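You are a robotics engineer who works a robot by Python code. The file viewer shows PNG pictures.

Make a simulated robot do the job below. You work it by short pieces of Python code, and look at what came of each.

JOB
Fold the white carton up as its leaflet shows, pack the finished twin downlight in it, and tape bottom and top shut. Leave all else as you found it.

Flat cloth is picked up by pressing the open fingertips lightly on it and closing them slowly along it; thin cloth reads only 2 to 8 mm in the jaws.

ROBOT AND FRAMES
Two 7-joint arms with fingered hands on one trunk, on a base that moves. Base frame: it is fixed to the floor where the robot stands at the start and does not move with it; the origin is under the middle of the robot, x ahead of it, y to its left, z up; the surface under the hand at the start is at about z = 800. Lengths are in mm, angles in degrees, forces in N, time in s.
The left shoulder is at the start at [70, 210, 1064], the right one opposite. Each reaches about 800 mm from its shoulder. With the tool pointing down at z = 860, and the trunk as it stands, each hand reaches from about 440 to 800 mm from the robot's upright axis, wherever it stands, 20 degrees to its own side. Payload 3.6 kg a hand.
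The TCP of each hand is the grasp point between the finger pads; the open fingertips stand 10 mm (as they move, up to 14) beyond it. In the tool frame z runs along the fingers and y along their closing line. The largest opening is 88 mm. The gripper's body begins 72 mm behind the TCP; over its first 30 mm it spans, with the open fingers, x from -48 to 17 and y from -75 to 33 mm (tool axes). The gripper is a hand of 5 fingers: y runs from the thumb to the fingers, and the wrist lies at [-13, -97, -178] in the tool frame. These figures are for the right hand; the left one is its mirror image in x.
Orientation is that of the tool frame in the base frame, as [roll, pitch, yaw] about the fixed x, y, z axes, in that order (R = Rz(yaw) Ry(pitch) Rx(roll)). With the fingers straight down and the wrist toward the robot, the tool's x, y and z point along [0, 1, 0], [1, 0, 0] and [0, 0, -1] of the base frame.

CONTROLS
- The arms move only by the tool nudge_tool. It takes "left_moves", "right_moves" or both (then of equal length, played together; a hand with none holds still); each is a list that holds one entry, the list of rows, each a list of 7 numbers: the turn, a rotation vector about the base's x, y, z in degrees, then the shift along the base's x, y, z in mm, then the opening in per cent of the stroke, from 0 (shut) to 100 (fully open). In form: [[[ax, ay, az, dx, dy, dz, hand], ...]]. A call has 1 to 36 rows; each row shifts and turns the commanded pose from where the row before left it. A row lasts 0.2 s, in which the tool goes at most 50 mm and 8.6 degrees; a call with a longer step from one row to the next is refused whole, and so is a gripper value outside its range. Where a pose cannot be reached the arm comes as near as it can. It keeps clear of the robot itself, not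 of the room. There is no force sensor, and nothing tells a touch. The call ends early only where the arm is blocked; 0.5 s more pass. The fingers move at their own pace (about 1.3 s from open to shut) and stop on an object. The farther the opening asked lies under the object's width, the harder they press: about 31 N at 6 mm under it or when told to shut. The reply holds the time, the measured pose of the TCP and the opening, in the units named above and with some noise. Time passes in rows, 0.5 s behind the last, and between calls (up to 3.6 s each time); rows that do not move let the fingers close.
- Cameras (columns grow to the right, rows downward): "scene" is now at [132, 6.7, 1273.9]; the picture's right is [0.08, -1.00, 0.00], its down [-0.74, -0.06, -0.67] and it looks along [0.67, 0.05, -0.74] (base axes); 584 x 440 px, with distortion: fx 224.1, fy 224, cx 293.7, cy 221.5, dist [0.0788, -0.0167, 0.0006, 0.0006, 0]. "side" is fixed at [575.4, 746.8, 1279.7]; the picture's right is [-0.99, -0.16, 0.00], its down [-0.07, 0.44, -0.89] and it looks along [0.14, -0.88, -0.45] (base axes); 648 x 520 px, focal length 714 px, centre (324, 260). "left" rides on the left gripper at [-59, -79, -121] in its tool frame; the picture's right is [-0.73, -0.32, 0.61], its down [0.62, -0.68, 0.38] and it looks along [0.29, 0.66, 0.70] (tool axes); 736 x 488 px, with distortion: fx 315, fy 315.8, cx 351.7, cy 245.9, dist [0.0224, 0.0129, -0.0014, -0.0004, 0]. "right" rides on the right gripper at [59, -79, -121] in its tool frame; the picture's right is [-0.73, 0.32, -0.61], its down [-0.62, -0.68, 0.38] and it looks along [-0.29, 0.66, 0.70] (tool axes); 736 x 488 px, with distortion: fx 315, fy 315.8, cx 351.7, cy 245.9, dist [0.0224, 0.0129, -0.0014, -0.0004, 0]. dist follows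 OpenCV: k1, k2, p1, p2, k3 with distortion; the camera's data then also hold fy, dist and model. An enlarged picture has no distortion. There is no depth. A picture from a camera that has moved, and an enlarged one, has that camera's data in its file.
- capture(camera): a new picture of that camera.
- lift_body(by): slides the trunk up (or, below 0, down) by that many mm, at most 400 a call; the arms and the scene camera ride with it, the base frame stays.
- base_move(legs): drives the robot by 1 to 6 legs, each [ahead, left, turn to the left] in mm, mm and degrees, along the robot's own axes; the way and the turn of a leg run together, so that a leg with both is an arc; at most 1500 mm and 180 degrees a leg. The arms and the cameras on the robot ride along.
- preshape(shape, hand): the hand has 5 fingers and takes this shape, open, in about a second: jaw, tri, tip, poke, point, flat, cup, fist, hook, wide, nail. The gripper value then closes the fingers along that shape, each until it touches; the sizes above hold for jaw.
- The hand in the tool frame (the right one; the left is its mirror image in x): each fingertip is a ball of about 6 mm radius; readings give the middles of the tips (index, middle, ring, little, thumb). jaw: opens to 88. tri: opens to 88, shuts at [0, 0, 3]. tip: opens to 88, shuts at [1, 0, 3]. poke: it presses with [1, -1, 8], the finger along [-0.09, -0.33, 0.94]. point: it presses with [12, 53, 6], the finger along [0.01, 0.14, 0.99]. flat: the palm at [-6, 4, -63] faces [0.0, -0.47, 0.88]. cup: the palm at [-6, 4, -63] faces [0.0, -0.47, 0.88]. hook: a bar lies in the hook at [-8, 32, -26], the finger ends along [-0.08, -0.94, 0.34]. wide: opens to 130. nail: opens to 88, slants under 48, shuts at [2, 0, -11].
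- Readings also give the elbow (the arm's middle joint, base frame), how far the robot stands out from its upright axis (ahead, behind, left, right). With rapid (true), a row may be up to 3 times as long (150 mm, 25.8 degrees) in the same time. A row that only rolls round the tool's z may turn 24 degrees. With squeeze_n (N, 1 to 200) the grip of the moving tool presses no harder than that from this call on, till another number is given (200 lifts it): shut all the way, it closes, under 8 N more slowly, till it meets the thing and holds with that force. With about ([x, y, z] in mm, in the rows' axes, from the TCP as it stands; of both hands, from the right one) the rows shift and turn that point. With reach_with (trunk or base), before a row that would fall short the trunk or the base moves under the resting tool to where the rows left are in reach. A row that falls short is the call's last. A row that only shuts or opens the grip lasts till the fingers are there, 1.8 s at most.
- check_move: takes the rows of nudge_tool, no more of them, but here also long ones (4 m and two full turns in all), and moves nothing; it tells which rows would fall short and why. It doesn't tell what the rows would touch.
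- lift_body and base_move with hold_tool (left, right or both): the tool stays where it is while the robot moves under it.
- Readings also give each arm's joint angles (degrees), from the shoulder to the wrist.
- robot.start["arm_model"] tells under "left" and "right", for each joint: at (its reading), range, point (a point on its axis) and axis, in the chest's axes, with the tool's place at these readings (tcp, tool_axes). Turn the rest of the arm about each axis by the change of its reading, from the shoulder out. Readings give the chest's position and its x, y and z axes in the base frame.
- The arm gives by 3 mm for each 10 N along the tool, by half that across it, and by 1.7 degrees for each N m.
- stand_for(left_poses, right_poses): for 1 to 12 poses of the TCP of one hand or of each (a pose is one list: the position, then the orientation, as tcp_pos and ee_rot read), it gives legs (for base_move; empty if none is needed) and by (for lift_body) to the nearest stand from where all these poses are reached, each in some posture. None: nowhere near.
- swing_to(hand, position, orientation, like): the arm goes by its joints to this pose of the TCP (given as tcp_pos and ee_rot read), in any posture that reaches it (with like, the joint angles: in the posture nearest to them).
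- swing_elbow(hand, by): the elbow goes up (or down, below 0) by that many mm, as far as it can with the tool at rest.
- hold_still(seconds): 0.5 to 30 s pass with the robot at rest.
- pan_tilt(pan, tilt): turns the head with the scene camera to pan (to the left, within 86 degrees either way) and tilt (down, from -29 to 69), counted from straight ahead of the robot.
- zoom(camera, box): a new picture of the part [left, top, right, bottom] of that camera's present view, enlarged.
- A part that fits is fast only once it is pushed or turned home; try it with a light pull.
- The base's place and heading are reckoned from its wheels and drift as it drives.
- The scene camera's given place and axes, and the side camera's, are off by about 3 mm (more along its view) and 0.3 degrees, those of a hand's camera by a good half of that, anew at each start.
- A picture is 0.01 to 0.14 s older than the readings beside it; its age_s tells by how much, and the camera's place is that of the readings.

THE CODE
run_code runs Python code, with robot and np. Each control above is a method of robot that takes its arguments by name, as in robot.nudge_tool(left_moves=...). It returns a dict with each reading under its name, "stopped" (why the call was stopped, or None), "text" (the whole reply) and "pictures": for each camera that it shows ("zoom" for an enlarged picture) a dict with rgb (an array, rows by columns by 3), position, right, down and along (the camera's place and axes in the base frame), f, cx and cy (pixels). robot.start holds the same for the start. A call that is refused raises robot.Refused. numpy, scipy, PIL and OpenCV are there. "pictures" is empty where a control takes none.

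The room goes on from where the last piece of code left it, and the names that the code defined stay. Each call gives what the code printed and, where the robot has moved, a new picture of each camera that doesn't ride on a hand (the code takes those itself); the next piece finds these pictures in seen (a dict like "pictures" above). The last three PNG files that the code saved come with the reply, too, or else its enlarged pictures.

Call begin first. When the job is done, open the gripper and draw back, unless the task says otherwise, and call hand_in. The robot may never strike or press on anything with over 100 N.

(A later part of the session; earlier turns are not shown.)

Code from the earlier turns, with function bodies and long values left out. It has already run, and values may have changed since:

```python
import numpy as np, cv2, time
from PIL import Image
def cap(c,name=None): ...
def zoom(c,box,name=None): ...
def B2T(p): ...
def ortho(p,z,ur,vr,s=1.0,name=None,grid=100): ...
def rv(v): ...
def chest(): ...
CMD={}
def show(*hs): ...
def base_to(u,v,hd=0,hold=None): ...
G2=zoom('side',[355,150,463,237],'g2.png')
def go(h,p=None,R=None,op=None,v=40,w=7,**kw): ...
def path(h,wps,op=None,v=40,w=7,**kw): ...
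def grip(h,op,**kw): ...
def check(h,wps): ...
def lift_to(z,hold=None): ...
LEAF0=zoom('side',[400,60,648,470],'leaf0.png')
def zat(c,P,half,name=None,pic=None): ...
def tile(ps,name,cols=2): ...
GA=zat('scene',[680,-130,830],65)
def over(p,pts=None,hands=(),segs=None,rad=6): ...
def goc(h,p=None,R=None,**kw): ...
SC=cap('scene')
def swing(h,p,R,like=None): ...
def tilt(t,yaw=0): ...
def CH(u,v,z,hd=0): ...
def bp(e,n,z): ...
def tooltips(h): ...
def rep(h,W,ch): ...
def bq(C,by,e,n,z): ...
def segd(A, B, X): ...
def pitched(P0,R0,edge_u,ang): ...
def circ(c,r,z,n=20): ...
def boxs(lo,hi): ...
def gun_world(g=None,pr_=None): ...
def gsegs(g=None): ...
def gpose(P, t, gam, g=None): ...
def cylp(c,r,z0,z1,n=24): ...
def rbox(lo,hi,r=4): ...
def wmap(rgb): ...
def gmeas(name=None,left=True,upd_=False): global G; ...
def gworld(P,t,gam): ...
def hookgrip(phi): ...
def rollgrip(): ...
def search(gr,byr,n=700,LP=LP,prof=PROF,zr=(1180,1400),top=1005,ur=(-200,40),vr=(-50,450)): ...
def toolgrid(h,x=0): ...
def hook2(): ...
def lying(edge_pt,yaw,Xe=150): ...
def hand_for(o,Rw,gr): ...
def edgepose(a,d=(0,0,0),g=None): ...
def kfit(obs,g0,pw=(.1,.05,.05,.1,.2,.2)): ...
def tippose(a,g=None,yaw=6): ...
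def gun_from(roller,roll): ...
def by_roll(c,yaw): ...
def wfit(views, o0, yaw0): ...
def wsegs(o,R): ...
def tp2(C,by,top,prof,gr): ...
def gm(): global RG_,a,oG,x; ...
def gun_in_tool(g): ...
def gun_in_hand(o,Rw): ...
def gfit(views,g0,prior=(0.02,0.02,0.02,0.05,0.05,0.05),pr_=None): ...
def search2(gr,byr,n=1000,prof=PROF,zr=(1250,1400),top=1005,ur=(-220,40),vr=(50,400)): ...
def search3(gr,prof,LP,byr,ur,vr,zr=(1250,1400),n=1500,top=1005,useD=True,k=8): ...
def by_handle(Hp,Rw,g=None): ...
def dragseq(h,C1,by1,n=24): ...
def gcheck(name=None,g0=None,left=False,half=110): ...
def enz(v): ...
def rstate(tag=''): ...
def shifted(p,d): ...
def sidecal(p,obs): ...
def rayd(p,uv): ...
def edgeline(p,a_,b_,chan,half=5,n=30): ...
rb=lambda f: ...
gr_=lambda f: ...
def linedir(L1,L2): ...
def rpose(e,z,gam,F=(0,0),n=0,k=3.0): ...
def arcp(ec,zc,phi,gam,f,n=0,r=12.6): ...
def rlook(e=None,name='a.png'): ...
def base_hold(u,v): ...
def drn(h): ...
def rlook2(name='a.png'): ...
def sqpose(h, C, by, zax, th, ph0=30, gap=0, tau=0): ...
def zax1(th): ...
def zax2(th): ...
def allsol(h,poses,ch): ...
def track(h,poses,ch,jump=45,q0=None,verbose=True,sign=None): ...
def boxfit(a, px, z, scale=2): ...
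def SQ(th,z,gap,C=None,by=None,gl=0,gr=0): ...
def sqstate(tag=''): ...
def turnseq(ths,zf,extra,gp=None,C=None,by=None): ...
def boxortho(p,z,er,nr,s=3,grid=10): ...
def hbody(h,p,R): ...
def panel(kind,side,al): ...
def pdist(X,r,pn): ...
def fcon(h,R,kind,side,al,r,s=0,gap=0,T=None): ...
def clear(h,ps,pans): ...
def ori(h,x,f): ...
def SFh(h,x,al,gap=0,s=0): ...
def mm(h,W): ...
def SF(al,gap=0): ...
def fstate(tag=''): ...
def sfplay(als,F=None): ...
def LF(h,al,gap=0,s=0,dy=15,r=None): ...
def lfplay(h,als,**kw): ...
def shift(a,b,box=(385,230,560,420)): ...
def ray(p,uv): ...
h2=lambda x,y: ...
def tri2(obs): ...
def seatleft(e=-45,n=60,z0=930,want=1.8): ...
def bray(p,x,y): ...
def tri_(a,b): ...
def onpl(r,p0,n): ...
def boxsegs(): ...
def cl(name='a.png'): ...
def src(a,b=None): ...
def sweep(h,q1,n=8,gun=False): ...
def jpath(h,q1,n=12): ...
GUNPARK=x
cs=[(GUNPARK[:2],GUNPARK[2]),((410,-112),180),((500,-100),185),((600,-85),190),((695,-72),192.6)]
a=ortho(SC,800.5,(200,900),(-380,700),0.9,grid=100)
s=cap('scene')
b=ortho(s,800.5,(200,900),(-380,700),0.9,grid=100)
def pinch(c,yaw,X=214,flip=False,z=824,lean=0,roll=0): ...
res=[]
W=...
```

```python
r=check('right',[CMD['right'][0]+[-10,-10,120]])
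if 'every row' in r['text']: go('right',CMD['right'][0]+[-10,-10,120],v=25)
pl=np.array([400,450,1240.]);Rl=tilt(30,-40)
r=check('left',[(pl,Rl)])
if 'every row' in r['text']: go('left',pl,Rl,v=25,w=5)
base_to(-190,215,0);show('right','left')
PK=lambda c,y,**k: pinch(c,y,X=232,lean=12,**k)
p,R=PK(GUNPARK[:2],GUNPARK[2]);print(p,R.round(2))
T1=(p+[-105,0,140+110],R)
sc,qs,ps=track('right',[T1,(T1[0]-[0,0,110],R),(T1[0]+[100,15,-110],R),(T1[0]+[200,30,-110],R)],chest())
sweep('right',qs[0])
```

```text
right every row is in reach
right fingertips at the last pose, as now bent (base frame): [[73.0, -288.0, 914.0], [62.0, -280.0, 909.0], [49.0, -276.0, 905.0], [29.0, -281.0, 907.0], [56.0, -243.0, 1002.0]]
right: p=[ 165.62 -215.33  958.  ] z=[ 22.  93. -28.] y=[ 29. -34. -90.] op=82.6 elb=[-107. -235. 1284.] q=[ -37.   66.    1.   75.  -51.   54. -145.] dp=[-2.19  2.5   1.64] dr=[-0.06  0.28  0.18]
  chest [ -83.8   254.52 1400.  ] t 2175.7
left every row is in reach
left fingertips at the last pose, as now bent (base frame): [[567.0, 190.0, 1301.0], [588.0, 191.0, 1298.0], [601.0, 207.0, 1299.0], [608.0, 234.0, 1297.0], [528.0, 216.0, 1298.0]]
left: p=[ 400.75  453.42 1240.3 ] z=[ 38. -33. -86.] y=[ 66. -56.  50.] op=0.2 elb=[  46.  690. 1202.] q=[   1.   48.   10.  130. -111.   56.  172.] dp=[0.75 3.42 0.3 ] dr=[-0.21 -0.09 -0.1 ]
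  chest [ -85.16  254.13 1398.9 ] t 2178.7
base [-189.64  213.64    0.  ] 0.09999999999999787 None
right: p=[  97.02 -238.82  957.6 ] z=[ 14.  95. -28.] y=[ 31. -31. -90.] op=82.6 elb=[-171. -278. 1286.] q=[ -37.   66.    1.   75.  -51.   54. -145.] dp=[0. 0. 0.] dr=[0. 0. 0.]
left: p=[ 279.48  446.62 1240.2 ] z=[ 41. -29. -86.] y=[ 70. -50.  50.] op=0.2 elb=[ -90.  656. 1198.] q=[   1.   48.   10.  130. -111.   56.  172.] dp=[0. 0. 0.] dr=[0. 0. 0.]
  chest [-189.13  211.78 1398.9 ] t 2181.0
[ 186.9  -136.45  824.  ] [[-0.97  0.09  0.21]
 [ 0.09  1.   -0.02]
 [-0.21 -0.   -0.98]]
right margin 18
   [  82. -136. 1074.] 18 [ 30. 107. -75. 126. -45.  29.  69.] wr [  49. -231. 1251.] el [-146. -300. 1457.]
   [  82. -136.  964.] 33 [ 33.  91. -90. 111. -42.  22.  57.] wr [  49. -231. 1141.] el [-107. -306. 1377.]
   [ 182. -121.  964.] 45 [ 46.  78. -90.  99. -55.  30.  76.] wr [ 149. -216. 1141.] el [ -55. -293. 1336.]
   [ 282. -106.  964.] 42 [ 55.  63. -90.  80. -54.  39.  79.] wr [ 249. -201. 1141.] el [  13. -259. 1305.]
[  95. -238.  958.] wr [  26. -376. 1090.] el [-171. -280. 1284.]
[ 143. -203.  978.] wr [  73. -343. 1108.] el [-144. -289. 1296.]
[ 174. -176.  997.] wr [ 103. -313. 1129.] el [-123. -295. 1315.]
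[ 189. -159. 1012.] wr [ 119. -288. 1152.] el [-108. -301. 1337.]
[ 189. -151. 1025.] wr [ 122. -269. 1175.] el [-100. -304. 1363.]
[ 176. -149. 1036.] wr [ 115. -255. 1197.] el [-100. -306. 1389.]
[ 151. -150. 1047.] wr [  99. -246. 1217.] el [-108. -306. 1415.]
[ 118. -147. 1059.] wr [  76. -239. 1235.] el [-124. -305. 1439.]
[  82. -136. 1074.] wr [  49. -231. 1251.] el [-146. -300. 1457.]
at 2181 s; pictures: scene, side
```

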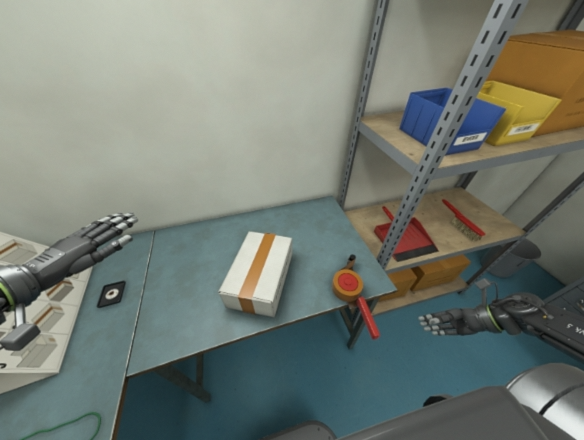

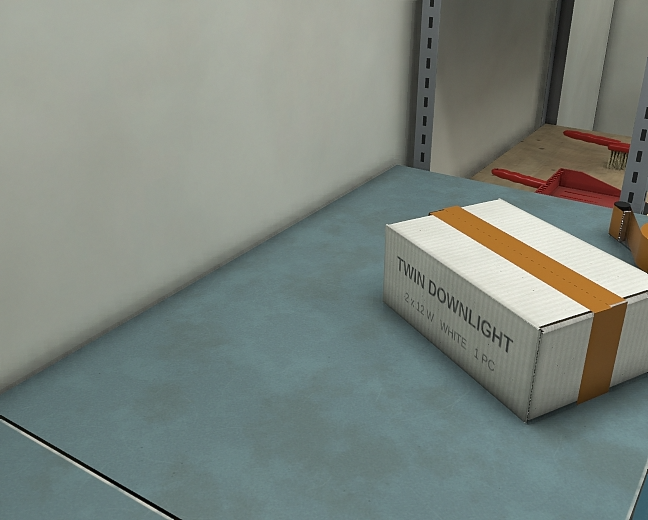

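```python
swing('right',T1[0]+[20,0,-40],T1[1],like=[36,92,-85,115,-45,26,66])
base_to(-85,215,0);lift_to(1290);show('right','left')
robot.pan_tilt(pan=-30,tilt=50)
a=zat('scene',np.array([290,-140,830]),65);b=cap('right')
x=wfit([(a,['roll','roller']),(b,['handle','roll'])],GUNPARK[:2],GUNPARK[2]);print(x,wfit([(b,['handle','roll'])],GUNPARK[:2],GUNPARK[2]))
oG,RG_=by_roll(x[:2],x[2]);tile([over(p,segs=wsegs(oG,RG_)) for p in (a,b)],'a.png',2)
```

```text
right: p=[ 102.53 -135.92 1034.9 ] z=[ 21.  -2. -98.] y=[  9. 100.   0.] op=82.6 elb=[-124. -306. 1418.] q=[ 32.  99. -78. 120. -49.  28.  71.] dp=[0. 0. 0.] dr=[0. 0. 0.]
  chest [-189.98  211.95 1397.7 ] t 2184.6
base [-81.51 209.17   0.  ] 0.0 None
right: p=[ 205.   -135.36  928.5 ] z=[ 21.  -2. -98.] y=[  9. 100.   0.] op=82.6 elb=[ -24. -304. 1311.] q=[ 32.  99. -79. 120. -49.  28.  71.] dp=[0. 0. 0.] dr=[0. 0. 0.]
left: p=[ 383.39  447.16 1134.4 ] z=[ 41. -29. -86.] y=[ 70. -51.  50.] op=0.2 elb=[  16.  656. 1092.] q=[   1.   48.   10.  131. -111.   56.  173.] dp=[0. 0. 0.] dr=[0. 0. 0.]
  chest [ -83.99  212.   1291.  ] t 2188.4
[ 314.64 -119.86  174.93] [ 310.7  -122.08  173.96]
at 2190 s; pictures: scene, side, a.png
```

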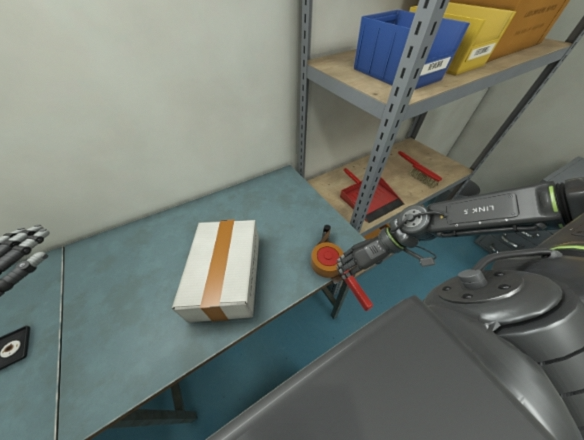

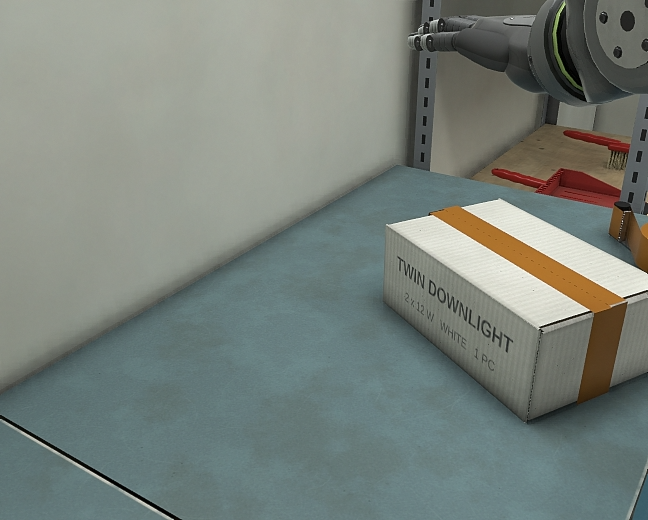

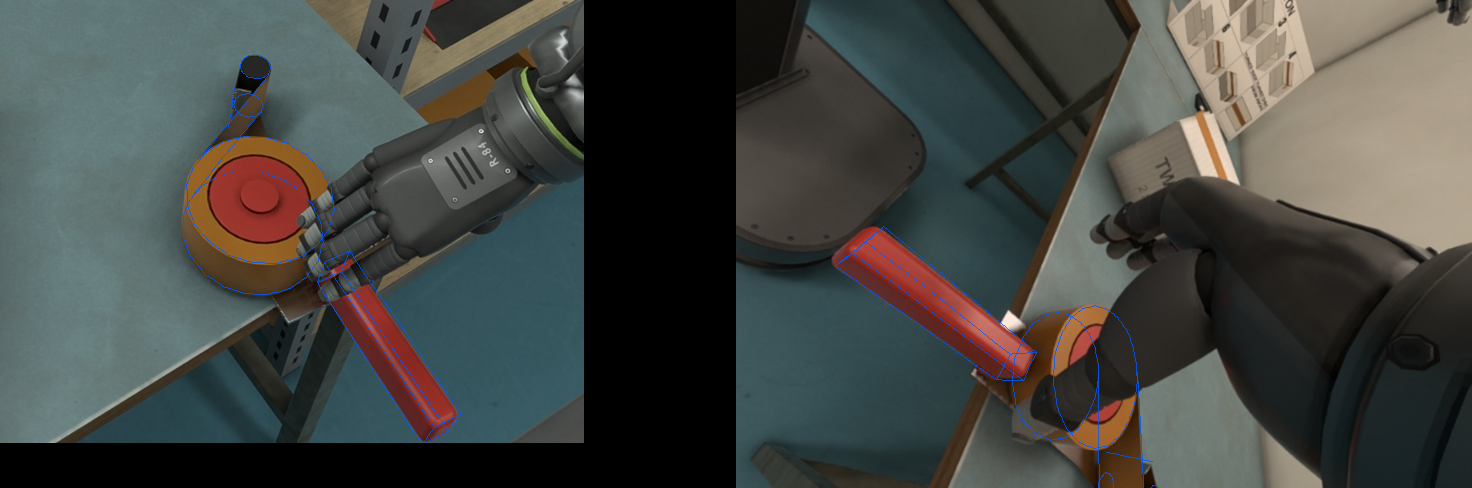

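```python
xg=np.array([312.5,-121,174.4])
p,R=PK(xg[:2],xg[2],z=826)
r=check('right',[(p+[0,0,50],R),(p,R),PK((420,-105),182,z=826),PK((520,-90),187,z=826)])
go('right',p+[0,0,45],R,v=15,op=80,quiet=True)
goc('right',p,R,v=8)
a0=cap('right')
grip('right',0);print(tooltips('right').round())
a=zat('scene',np.array([290,-140,830]),65);b=cap('right')
x=wfit([(a,['roll','roller']),(b,['handle'])],xg[:2],xg[2]);print(x)
oG,RG_=by_roll(x[:2],x[2]);tile([a0]+[over(p_,segs=wsegs(oG,RG_)) for p_ in (a,b)],'a.png',2)
```

```text
right every row is in reach
right fingertips at the last pose, as now bent (base frame): [[318.0, -237.0, 822.0], [331.0, -242.0, 824.0], [344.0, -245.0, 830.0], [352.0, -250.0, 848.0], [293.0, -334.0, 824.0]]
right: p=[ 183.99 -139.1   827.5 ] z=[ 21.  -2. -98.] y=[ 10. 100.   0.] op=71.4 elb=[   6. -302. 1255.] q=[ 27.  87. -87. 106. -34.  20.  47.] dp=[ 0.14 -1.38  1.5 ] dr=[ 0.07 -0.31  0.12]
  chest [ -84.08  211.96 1291.1 ] t 2193.2
right: p=[ 183.91 -138.92  827.1 ] z=[ 21.  -2. -98.] y=[  9. 100.   0.] op=13.4 elb=[   6. -302. 1255.] q=[ 27.  87. -87. 106. -34.  20.  47.] dp=[ 0.05 -1.19  1.1 ] dr=[ 0.07 -0.31  0.42]
  chest [ -84.08  211.96 1291.1 ] t 2196.8
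[[  4.  13.   3.]
 [ -9.  11.   3.]
 [-24.  13.   0.]
 [-36.  33. -10.]
 [ -0. -16.   2.]]
[ 314.28 -123.61  174.61]
at 2197 s; pictures: scene, side, a.png
```

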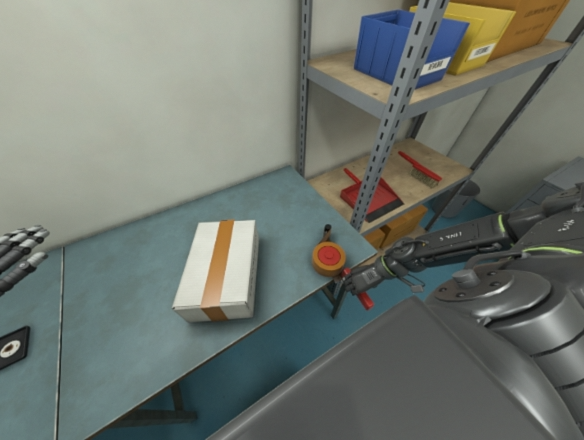

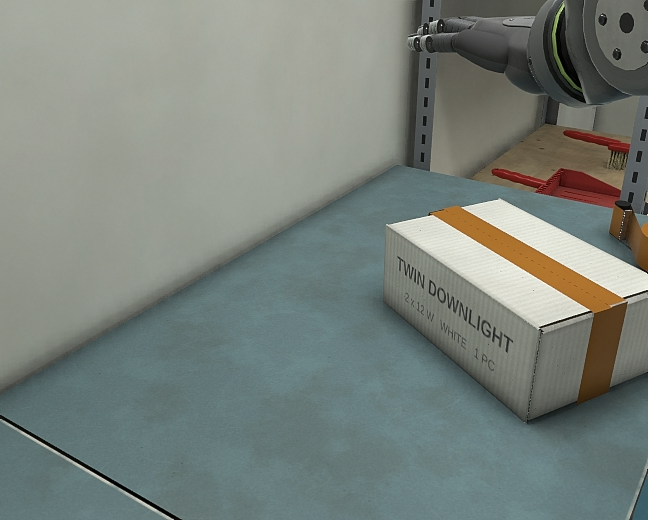

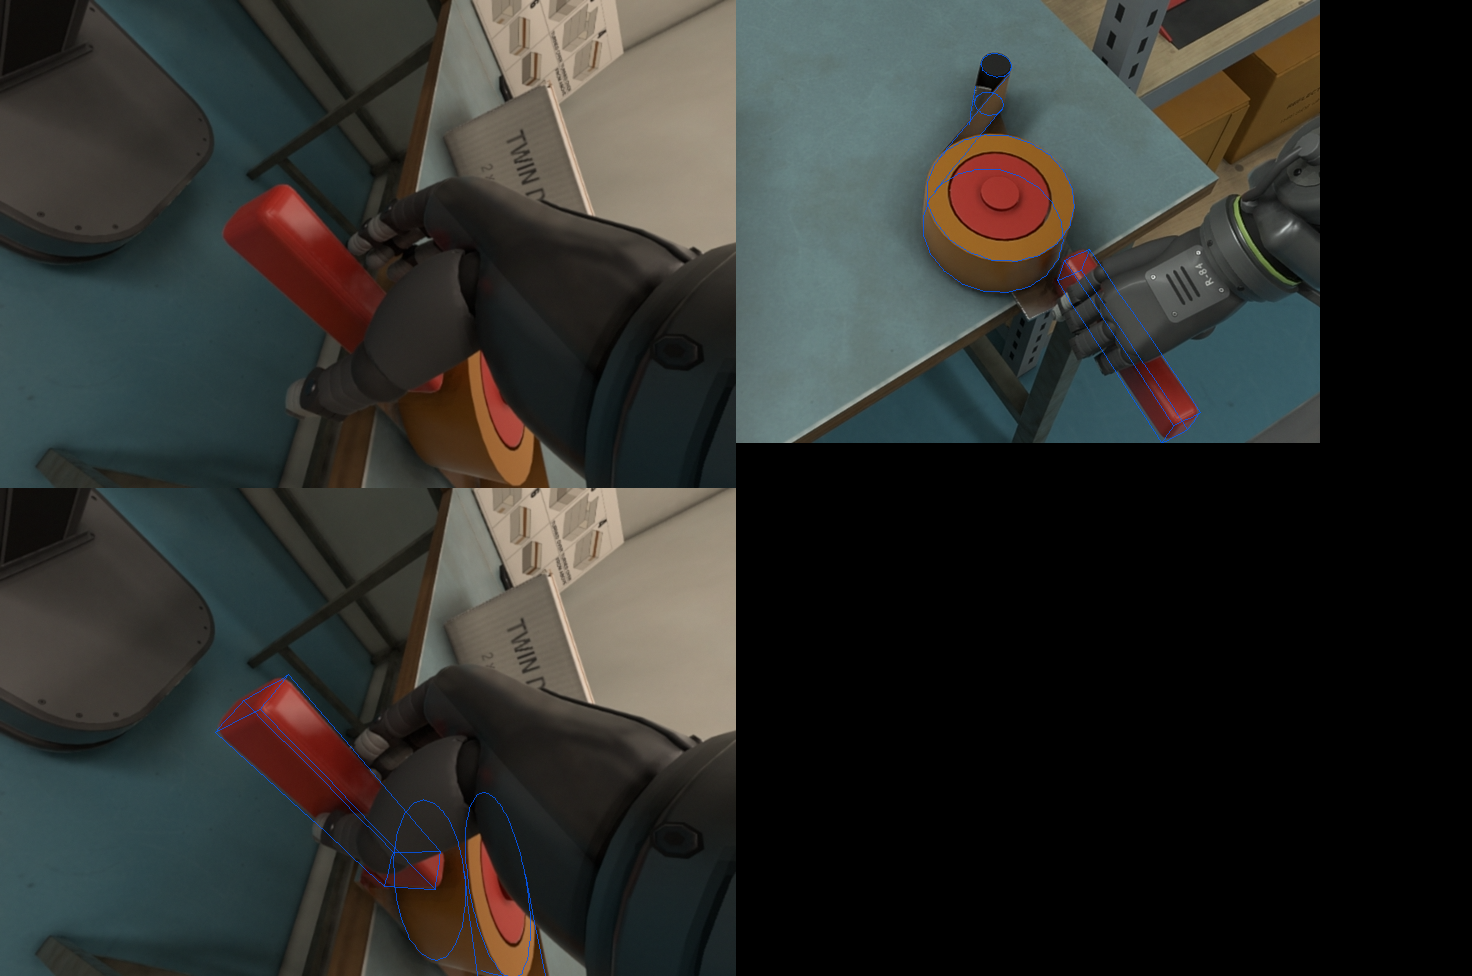

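```python
path('right',[PK((370,-108),179,z=826),PK((430,-92),183,z=826),PK((510,-78),188,z=826)],v=10,w=2)
robot.pan_tilt(pan=-25,tilt=50)
a=zat('scene',np.array([480,-110,830]),65);b=cap('right')
x=wfit([(a,['roll','roller']),(b,['handle'])],(510,-78),188);print(x)
oG,RG_=by_roll(x[:2],x[2]);tile([over(p_,segs=wsegs(oG,RG_)) for p_ in (a,b)],'a.png',2)
```

```text
right: p=[ 390.12 -125.73  826.7 ] z=[ 21.   3. -98.] y=[-14.  99.  -0.] op=12.3 elb=[ 131. -237. 1164.] q=[ 49.  56. -81.  65. -53.  55.  60.] dp=[ 1.23 -1.22  0.7 ] dr=[-0.06 -0.31 -0.02]
  chest [ -84.8   211.86 1289.9 ] t 2201.6
[512.04 -77.36 190.4 ]
at 2203 s; pictures: scene, side, a.png
```

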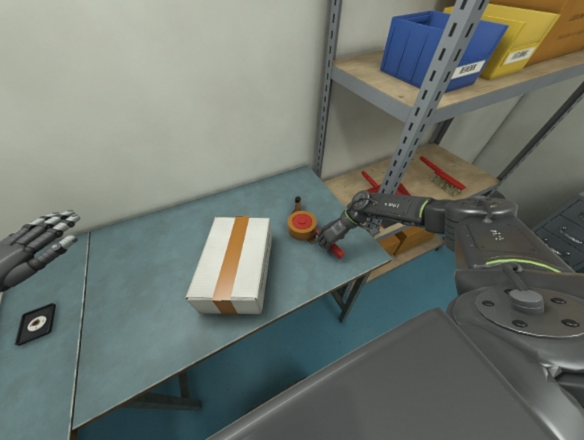

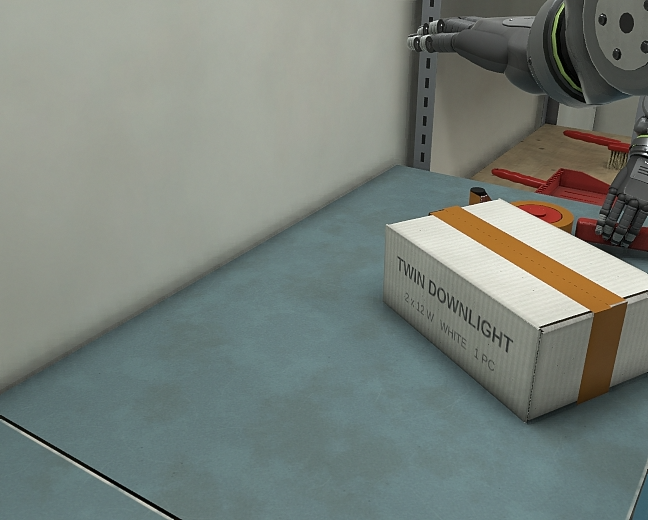

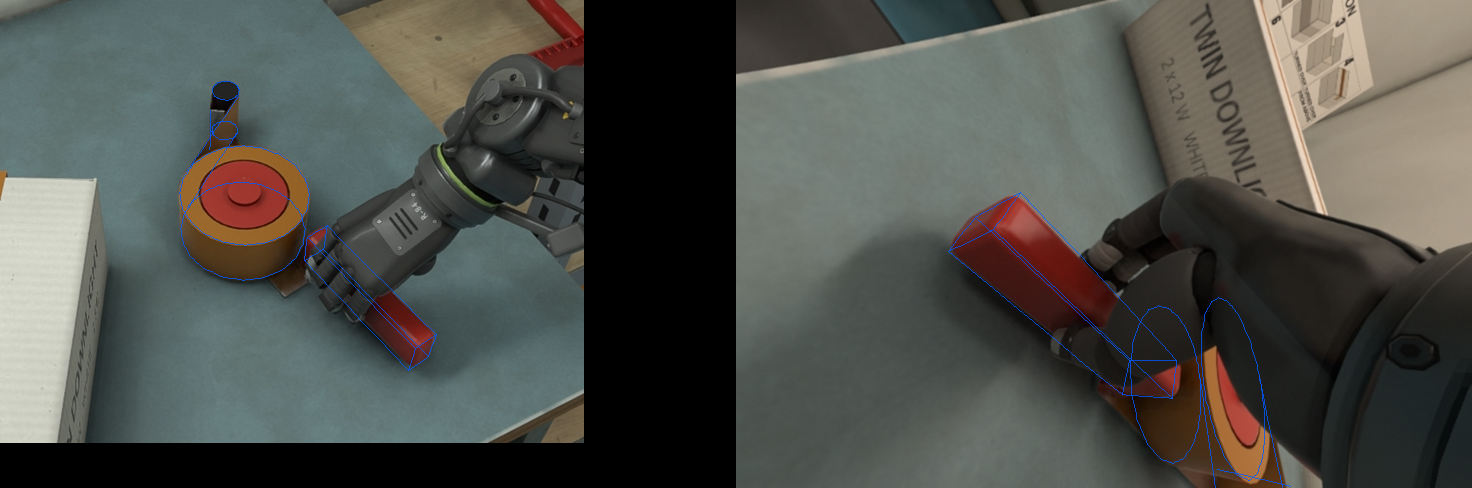

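```python
keep=CMD['right']
base_to(18,212,0,hold='right');show('right')
lift_to(1240,hold='right');show('right','left')
print(keep[0],CMD['right'][0]);CMD['right']=(np.r_[CMD['right'][0][:2],826.5],CMD['right'][1])
W=[PK((600,-71),189,z=826),PK((694,-66),190.5,z=826)]
r=check('right',W+[(W[-1][0]+[-20,0,80],W[-1][1])])
```

```text
base [ 10.82 212.07   0.  ] -0.3000000000000007 None
right: p=[ 390.99 -126.44  826.1 ] z=[ 21.   3. -98.] y=[-14.  99.  -0.] op=12.2 elb=[ 164. -279. 1198.] q=[ 39.  72. -82.  88. -53.  42.  60.] dp=[0. 0. 0.] dr=[0. 0. 0.]
  chest [  17.02  215.84 1290.7 ] t 2205.4
right: p=[ 391.22 -126.22  826.3 ] z=[ 21.   3. -98.] y=[-14.  99.  -0.] op=11.9 elb=[ 152. -289. 1179.] q=[ 43.  78. -81.  97. -56.  45.  67.] dp=[0.23 0.21 0.2 ] dr=[ 0.  -0.   0.1]
left: p=[ 486.83  449.24 1082.1 ] z=[ 41. -29. -87.] y=[ 70. -51.  50.] op=0.2 elb=[ 118.  658. 1042.] q=[   1.   48.   10.  130. -111.   56.  172.] dp=[0. 0. 0.] dr=[0. 0. 0.]
  chest [  16.94  214.06 1240.  ] t 2206.9
[ 388.89 -124.51  826.  ] [ 390.99 -126.44  826.1 ]
right every row is in reach
right fingertips at the last pose, as now bent (base frame): [[456.0, -324.0, 901.0], [470.0, -326.0, 904.0], [482.0, -329.0, 910.0], [497.0, -314.0, 923.0], [454.0, -352.0, 904.0]]
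at 2207 s; pictures: scene, side
```

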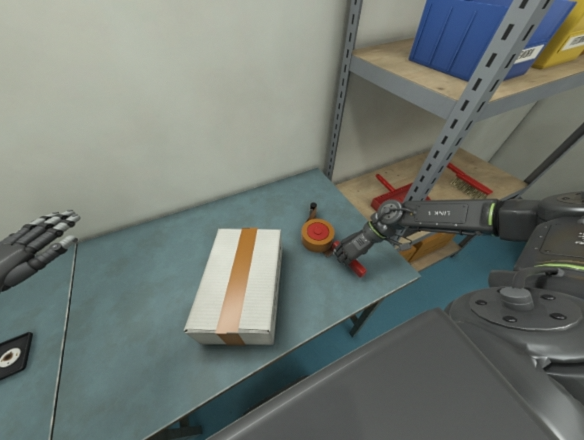

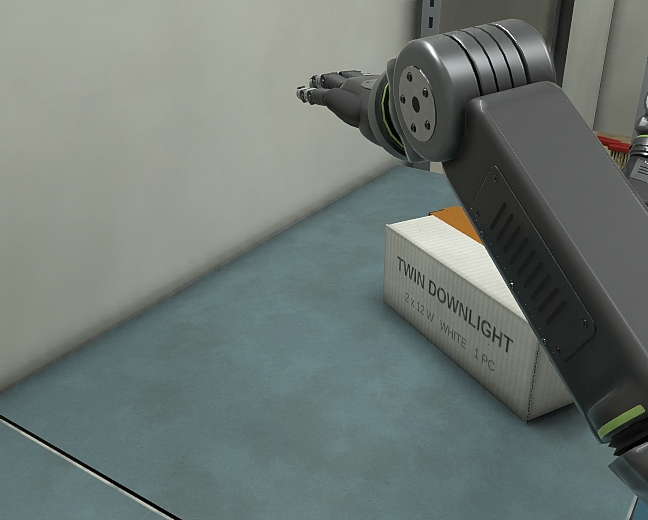

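```python
path('right',W,v=10,w=2)
robot.pan_tilt(pan=-15,tilt=45)
a=zat('scene',np.array([670,-100,830]),60);b=cap('right')
x=wfit([(a,['roll','roller']),(b,['handle'])],(694,-66),192);print(x)
oG,RG_=by_roll(x[:2],x[2]);
s=cap('scene')
tile([over(p_,segs=wsegs(oG,RG_)) for p_ in (a,b)],'a.png',2)
tile([ortho(GA,855,(480,880),(-330,40),1.8,grid=50),ortho(a,855,(480,880),(-330,40),1.8,grid=50)],'b.png',2)
print(wfit([(GA,['handle','roll','roller'])],(689,-86),191))
```

```text
right: p=[ 574.4  -120.31  826.  ] z=[ 21.   4. -98.] y=[-19.  98.  -0.] op=12.3 elb=[ 297. -177. 1116.] q=[ 59.  42. -76.  40. -58.  71.  57.] dp=[-0.64 -2.57  0.  ] dr=[ 0.02 -0.1   0.2 ]
  chest [  17.26  215.3  1240.8 ] t 2211.3
[699.74 -79.59 186.05]
[697.02 -87.32 189.96]
at 2212 s; pictures: scene, side, a.png, b.png
```

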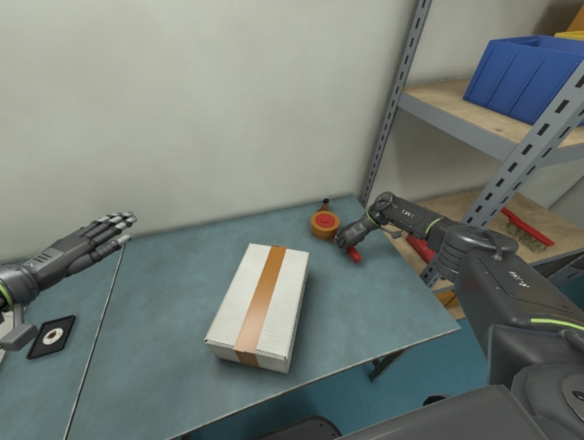

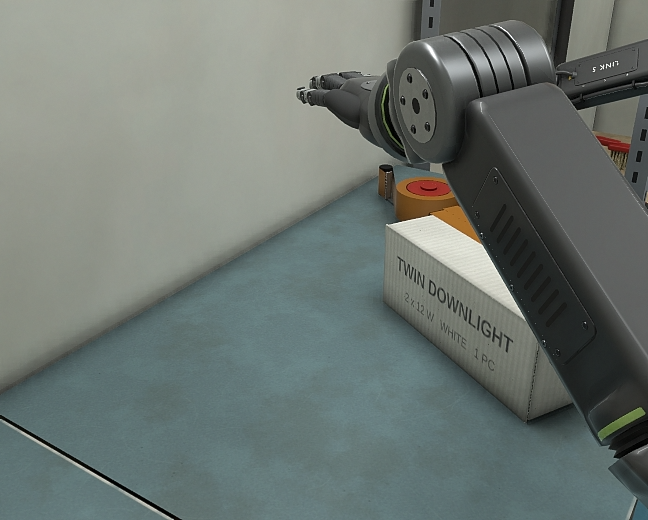

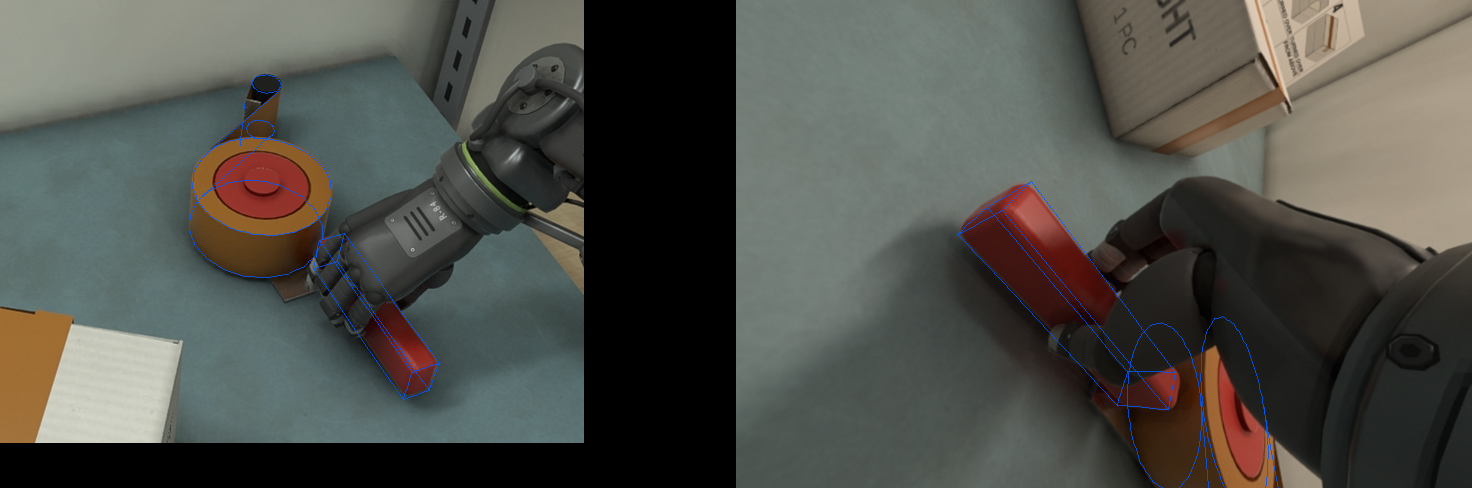

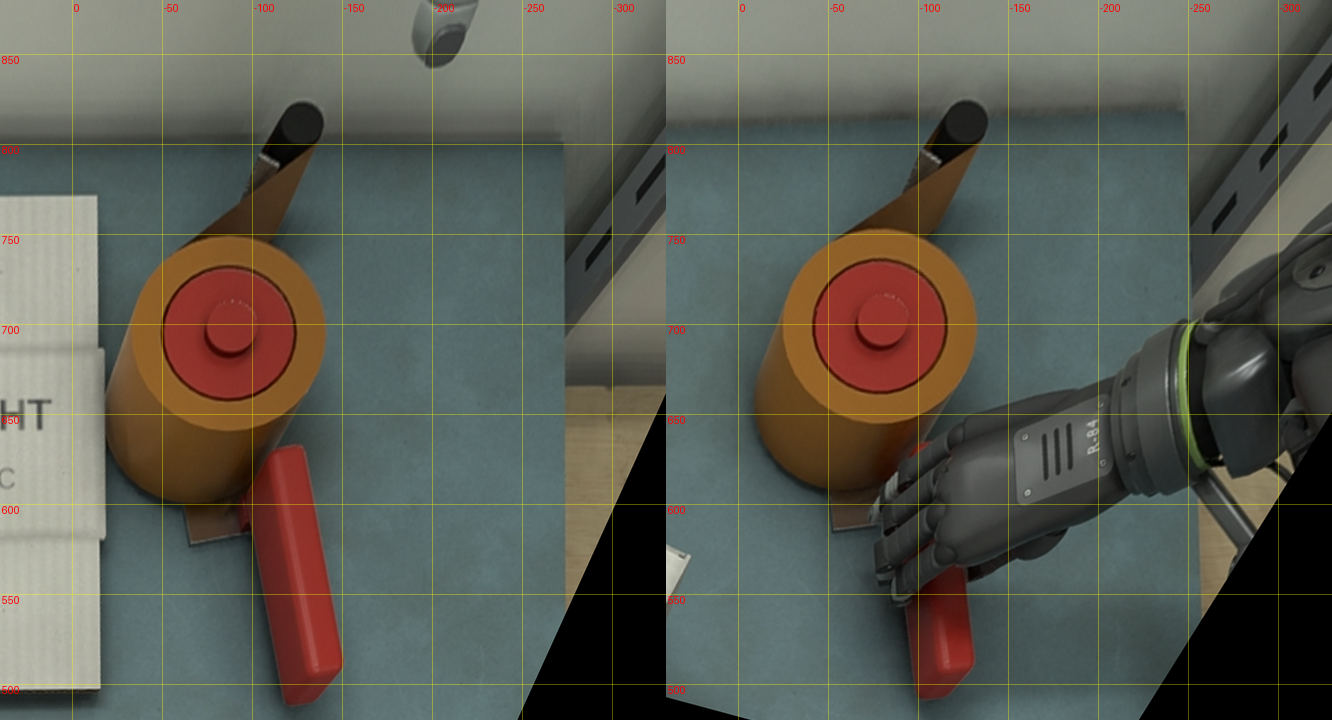

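```python
p,R=CMD['right']
go('right',p+[2,2,0],rv([0,0,6])@R,v=3,w=1)
a=zat('scene',np.array([670,-100,830]),60);b=cap('right')
x=wfit([(a,['roll','roller']),(b,['handle'])],(700,-70),190);print(x)
g2=zoom('side',[355,150,463,237])
zb=zat('right',bp(143,0,860),110)
tile([G2,g2,zb],'a.png',2)
```

```text
right: p=[ 577.32 -117.79  825.9 ] z=[ 20.   6. -98.] y=[-27.  96.   0.] op=12.3 elb=[ 313. -158. 1118.] q=[ 60.  37. -76.  32. -59.  77.  51.] dp=[ 0.28 -2.05 -0.1 ] dr=[ 0.15 -0.16 -0.58]
  chest [  17.73  215.72 1240.7 ] t 2214.0
[699.41 -69.47 189.49]
at 2214 s; pictures: scene, side, a.png
```

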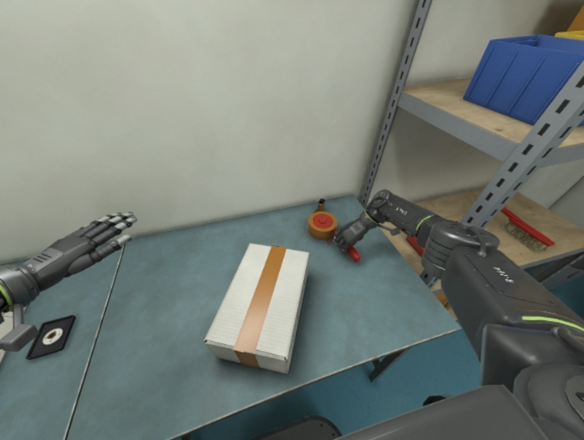

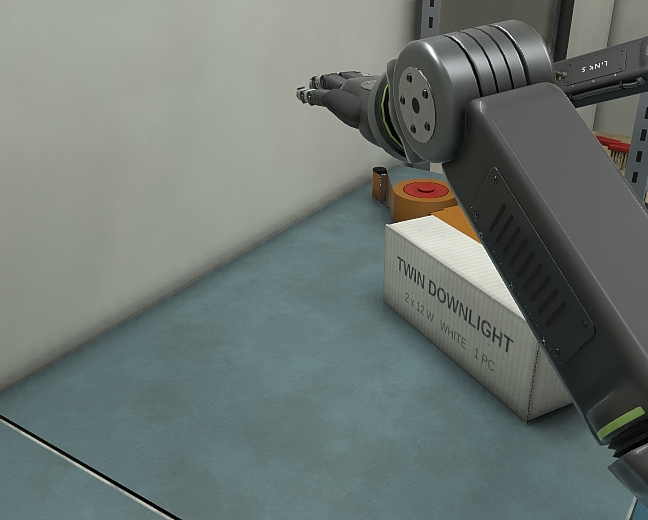

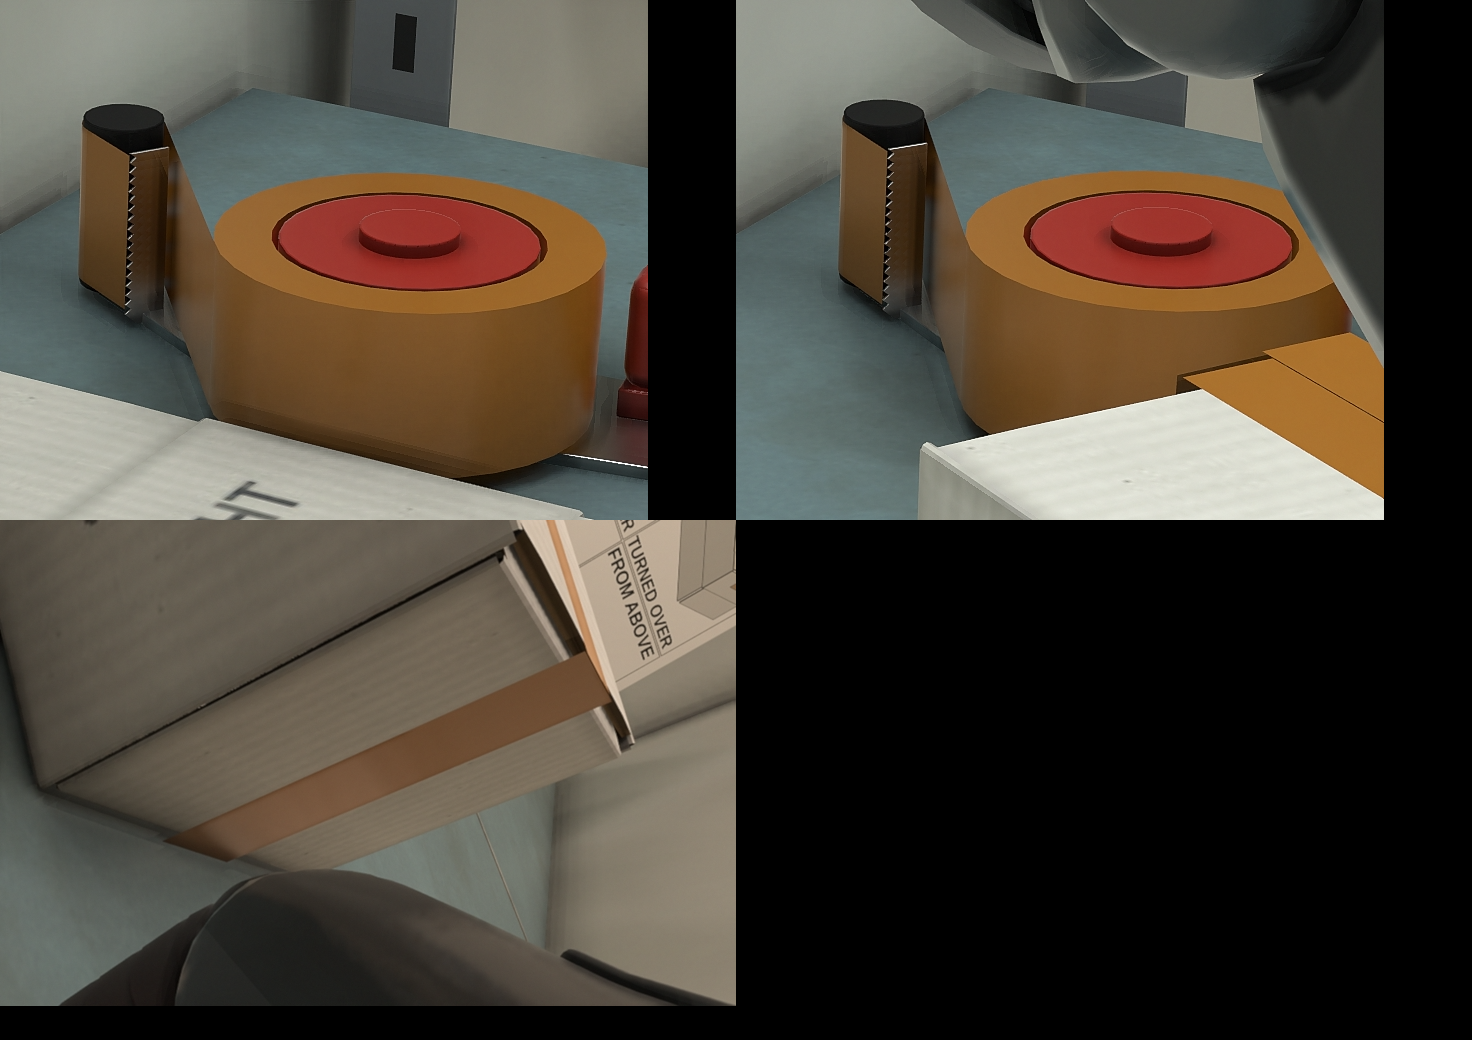

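```python
grip('right',70,quiet=True)
p,R=CMD['right']
W=[(p+[-8,0,45],R),(p+[-40,15,110],R),(np.array([430,-60,1060.]),tilt(10,60))]
r=check('right',W)
path('right',W[:2],v=12,quiet=True)
if 'every row' in r['text']: path('right',W[2:],v=20,w=5)
g2=zoom('side',[355,150,463,237])
a=zat('scene',np.array([670,-100,830]),60);x=wfit([(a,['roll','roller','handle'])],(700,-70),190);print(x)
tile([G2,g2,a,LEAF0],'a.png',2)
```

```text
right every row is in reach
right fingertips at the last pose, as now bent (base frame): [[395.0, -206.0, 1062.0], [403.0, -217.0, 1063.0], [410.0, -229.0, 1066.0], [421.0, -237.0, 1080.0], [337.0, -253.0, 1050.0]]
right: p=[ 429.7   -59.37 1059.8 ] z=[  9.  15. -98.] y=[49. 85. 17.] op=62.1 elb=[ 114. -302. 1240.] q=[ 68.  90. -72. 122. -64.  47. 139.] dp=[-0.3   0.63 -0.2 ] dr=[-0.1  -0.17  0.1 ]
  chest [  16.31  214.98 1241.8 ] t 2221.4
[700.9  -68.48 190.15]
at 2221 s; pictures: scene, side, a.png
```

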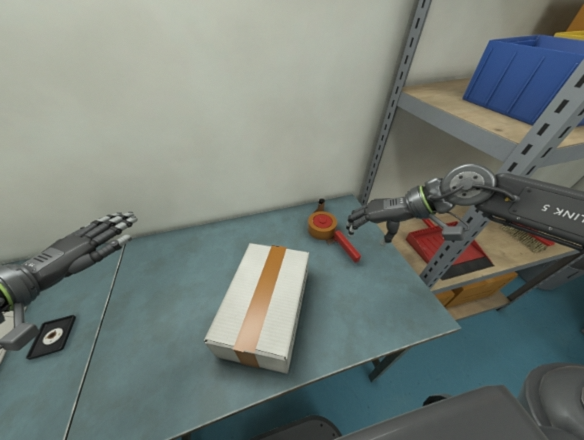

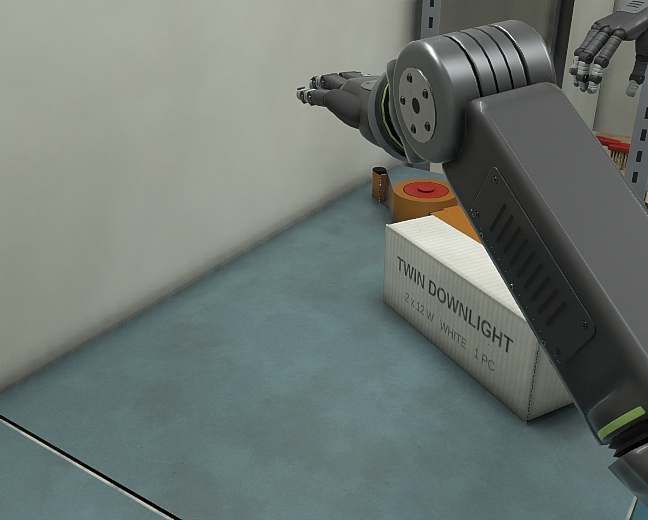

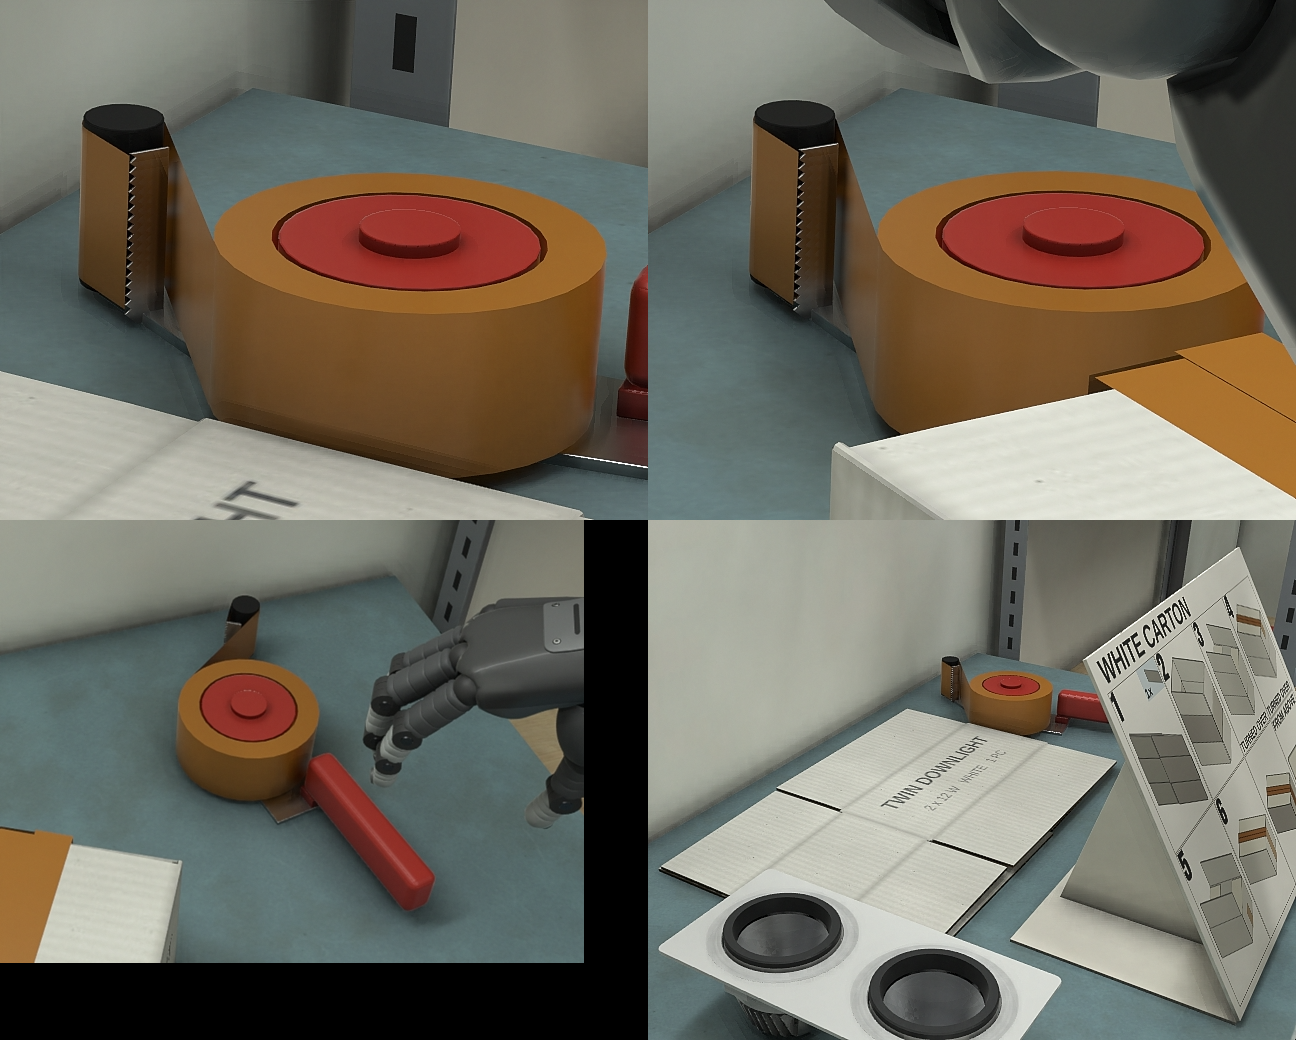

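```python
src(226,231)
robot.pan_tilt(pan=0,tilt=58)
a=zat('scene',bp(0,0,917),100);Image.fromarray(a['rgb']).resize((1168,880),Image.LANCZOS).save('a.png')
Image.fromarray(boxortho(a,916.5,(-170,170),(-120,120),2.5,20)).save('b.png')
```

```text
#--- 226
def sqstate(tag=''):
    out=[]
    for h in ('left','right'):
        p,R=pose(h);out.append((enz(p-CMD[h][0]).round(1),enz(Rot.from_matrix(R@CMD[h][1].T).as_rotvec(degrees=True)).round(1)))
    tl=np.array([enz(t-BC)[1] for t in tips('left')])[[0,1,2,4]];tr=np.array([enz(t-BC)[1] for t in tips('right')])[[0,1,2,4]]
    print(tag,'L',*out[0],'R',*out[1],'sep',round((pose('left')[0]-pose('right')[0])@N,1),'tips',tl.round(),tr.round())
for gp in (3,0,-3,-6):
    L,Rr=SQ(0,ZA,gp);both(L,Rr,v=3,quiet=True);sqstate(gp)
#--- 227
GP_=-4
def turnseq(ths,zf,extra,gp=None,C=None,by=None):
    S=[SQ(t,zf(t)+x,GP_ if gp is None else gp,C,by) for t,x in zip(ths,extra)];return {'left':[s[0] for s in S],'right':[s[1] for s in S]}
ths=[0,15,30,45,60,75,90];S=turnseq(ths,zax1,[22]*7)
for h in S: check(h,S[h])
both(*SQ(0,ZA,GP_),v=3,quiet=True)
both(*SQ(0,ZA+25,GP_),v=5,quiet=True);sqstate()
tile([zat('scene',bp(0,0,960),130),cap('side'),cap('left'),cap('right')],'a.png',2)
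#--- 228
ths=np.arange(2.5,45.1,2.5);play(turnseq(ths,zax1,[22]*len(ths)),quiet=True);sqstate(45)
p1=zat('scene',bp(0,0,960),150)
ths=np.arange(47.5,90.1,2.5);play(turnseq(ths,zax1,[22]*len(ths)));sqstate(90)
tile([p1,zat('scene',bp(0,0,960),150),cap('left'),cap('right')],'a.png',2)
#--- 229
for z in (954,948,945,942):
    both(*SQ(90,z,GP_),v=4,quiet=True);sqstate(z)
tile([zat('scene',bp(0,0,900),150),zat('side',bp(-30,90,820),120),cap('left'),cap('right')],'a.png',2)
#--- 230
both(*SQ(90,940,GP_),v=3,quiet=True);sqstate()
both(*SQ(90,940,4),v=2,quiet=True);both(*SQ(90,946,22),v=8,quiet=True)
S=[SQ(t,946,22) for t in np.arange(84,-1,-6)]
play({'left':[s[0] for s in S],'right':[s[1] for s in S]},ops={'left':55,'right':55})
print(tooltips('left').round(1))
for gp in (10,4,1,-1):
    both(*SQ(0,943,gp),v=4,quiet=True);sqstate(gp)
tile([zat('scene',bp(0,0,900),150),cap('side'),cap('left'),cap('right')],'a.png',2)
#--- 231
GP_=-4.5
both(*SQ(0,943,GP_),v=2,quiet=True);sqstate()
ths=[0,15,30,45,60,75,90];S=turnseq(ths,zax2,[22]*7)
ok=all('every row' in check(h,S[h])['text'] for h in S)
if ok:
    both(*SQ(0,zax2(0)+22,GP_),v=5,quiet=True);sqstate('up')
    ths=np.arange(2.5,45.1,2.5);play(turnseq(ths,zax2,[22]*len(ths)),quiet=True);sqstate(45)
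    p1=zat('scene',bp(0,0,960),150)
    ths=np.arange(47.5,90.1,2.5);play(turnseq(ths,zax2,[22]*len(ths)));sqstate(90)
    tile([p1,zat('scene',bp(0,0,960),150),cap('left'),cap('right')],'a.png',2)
at 2223 s; pictures: scene, side, a.png, b.png
```

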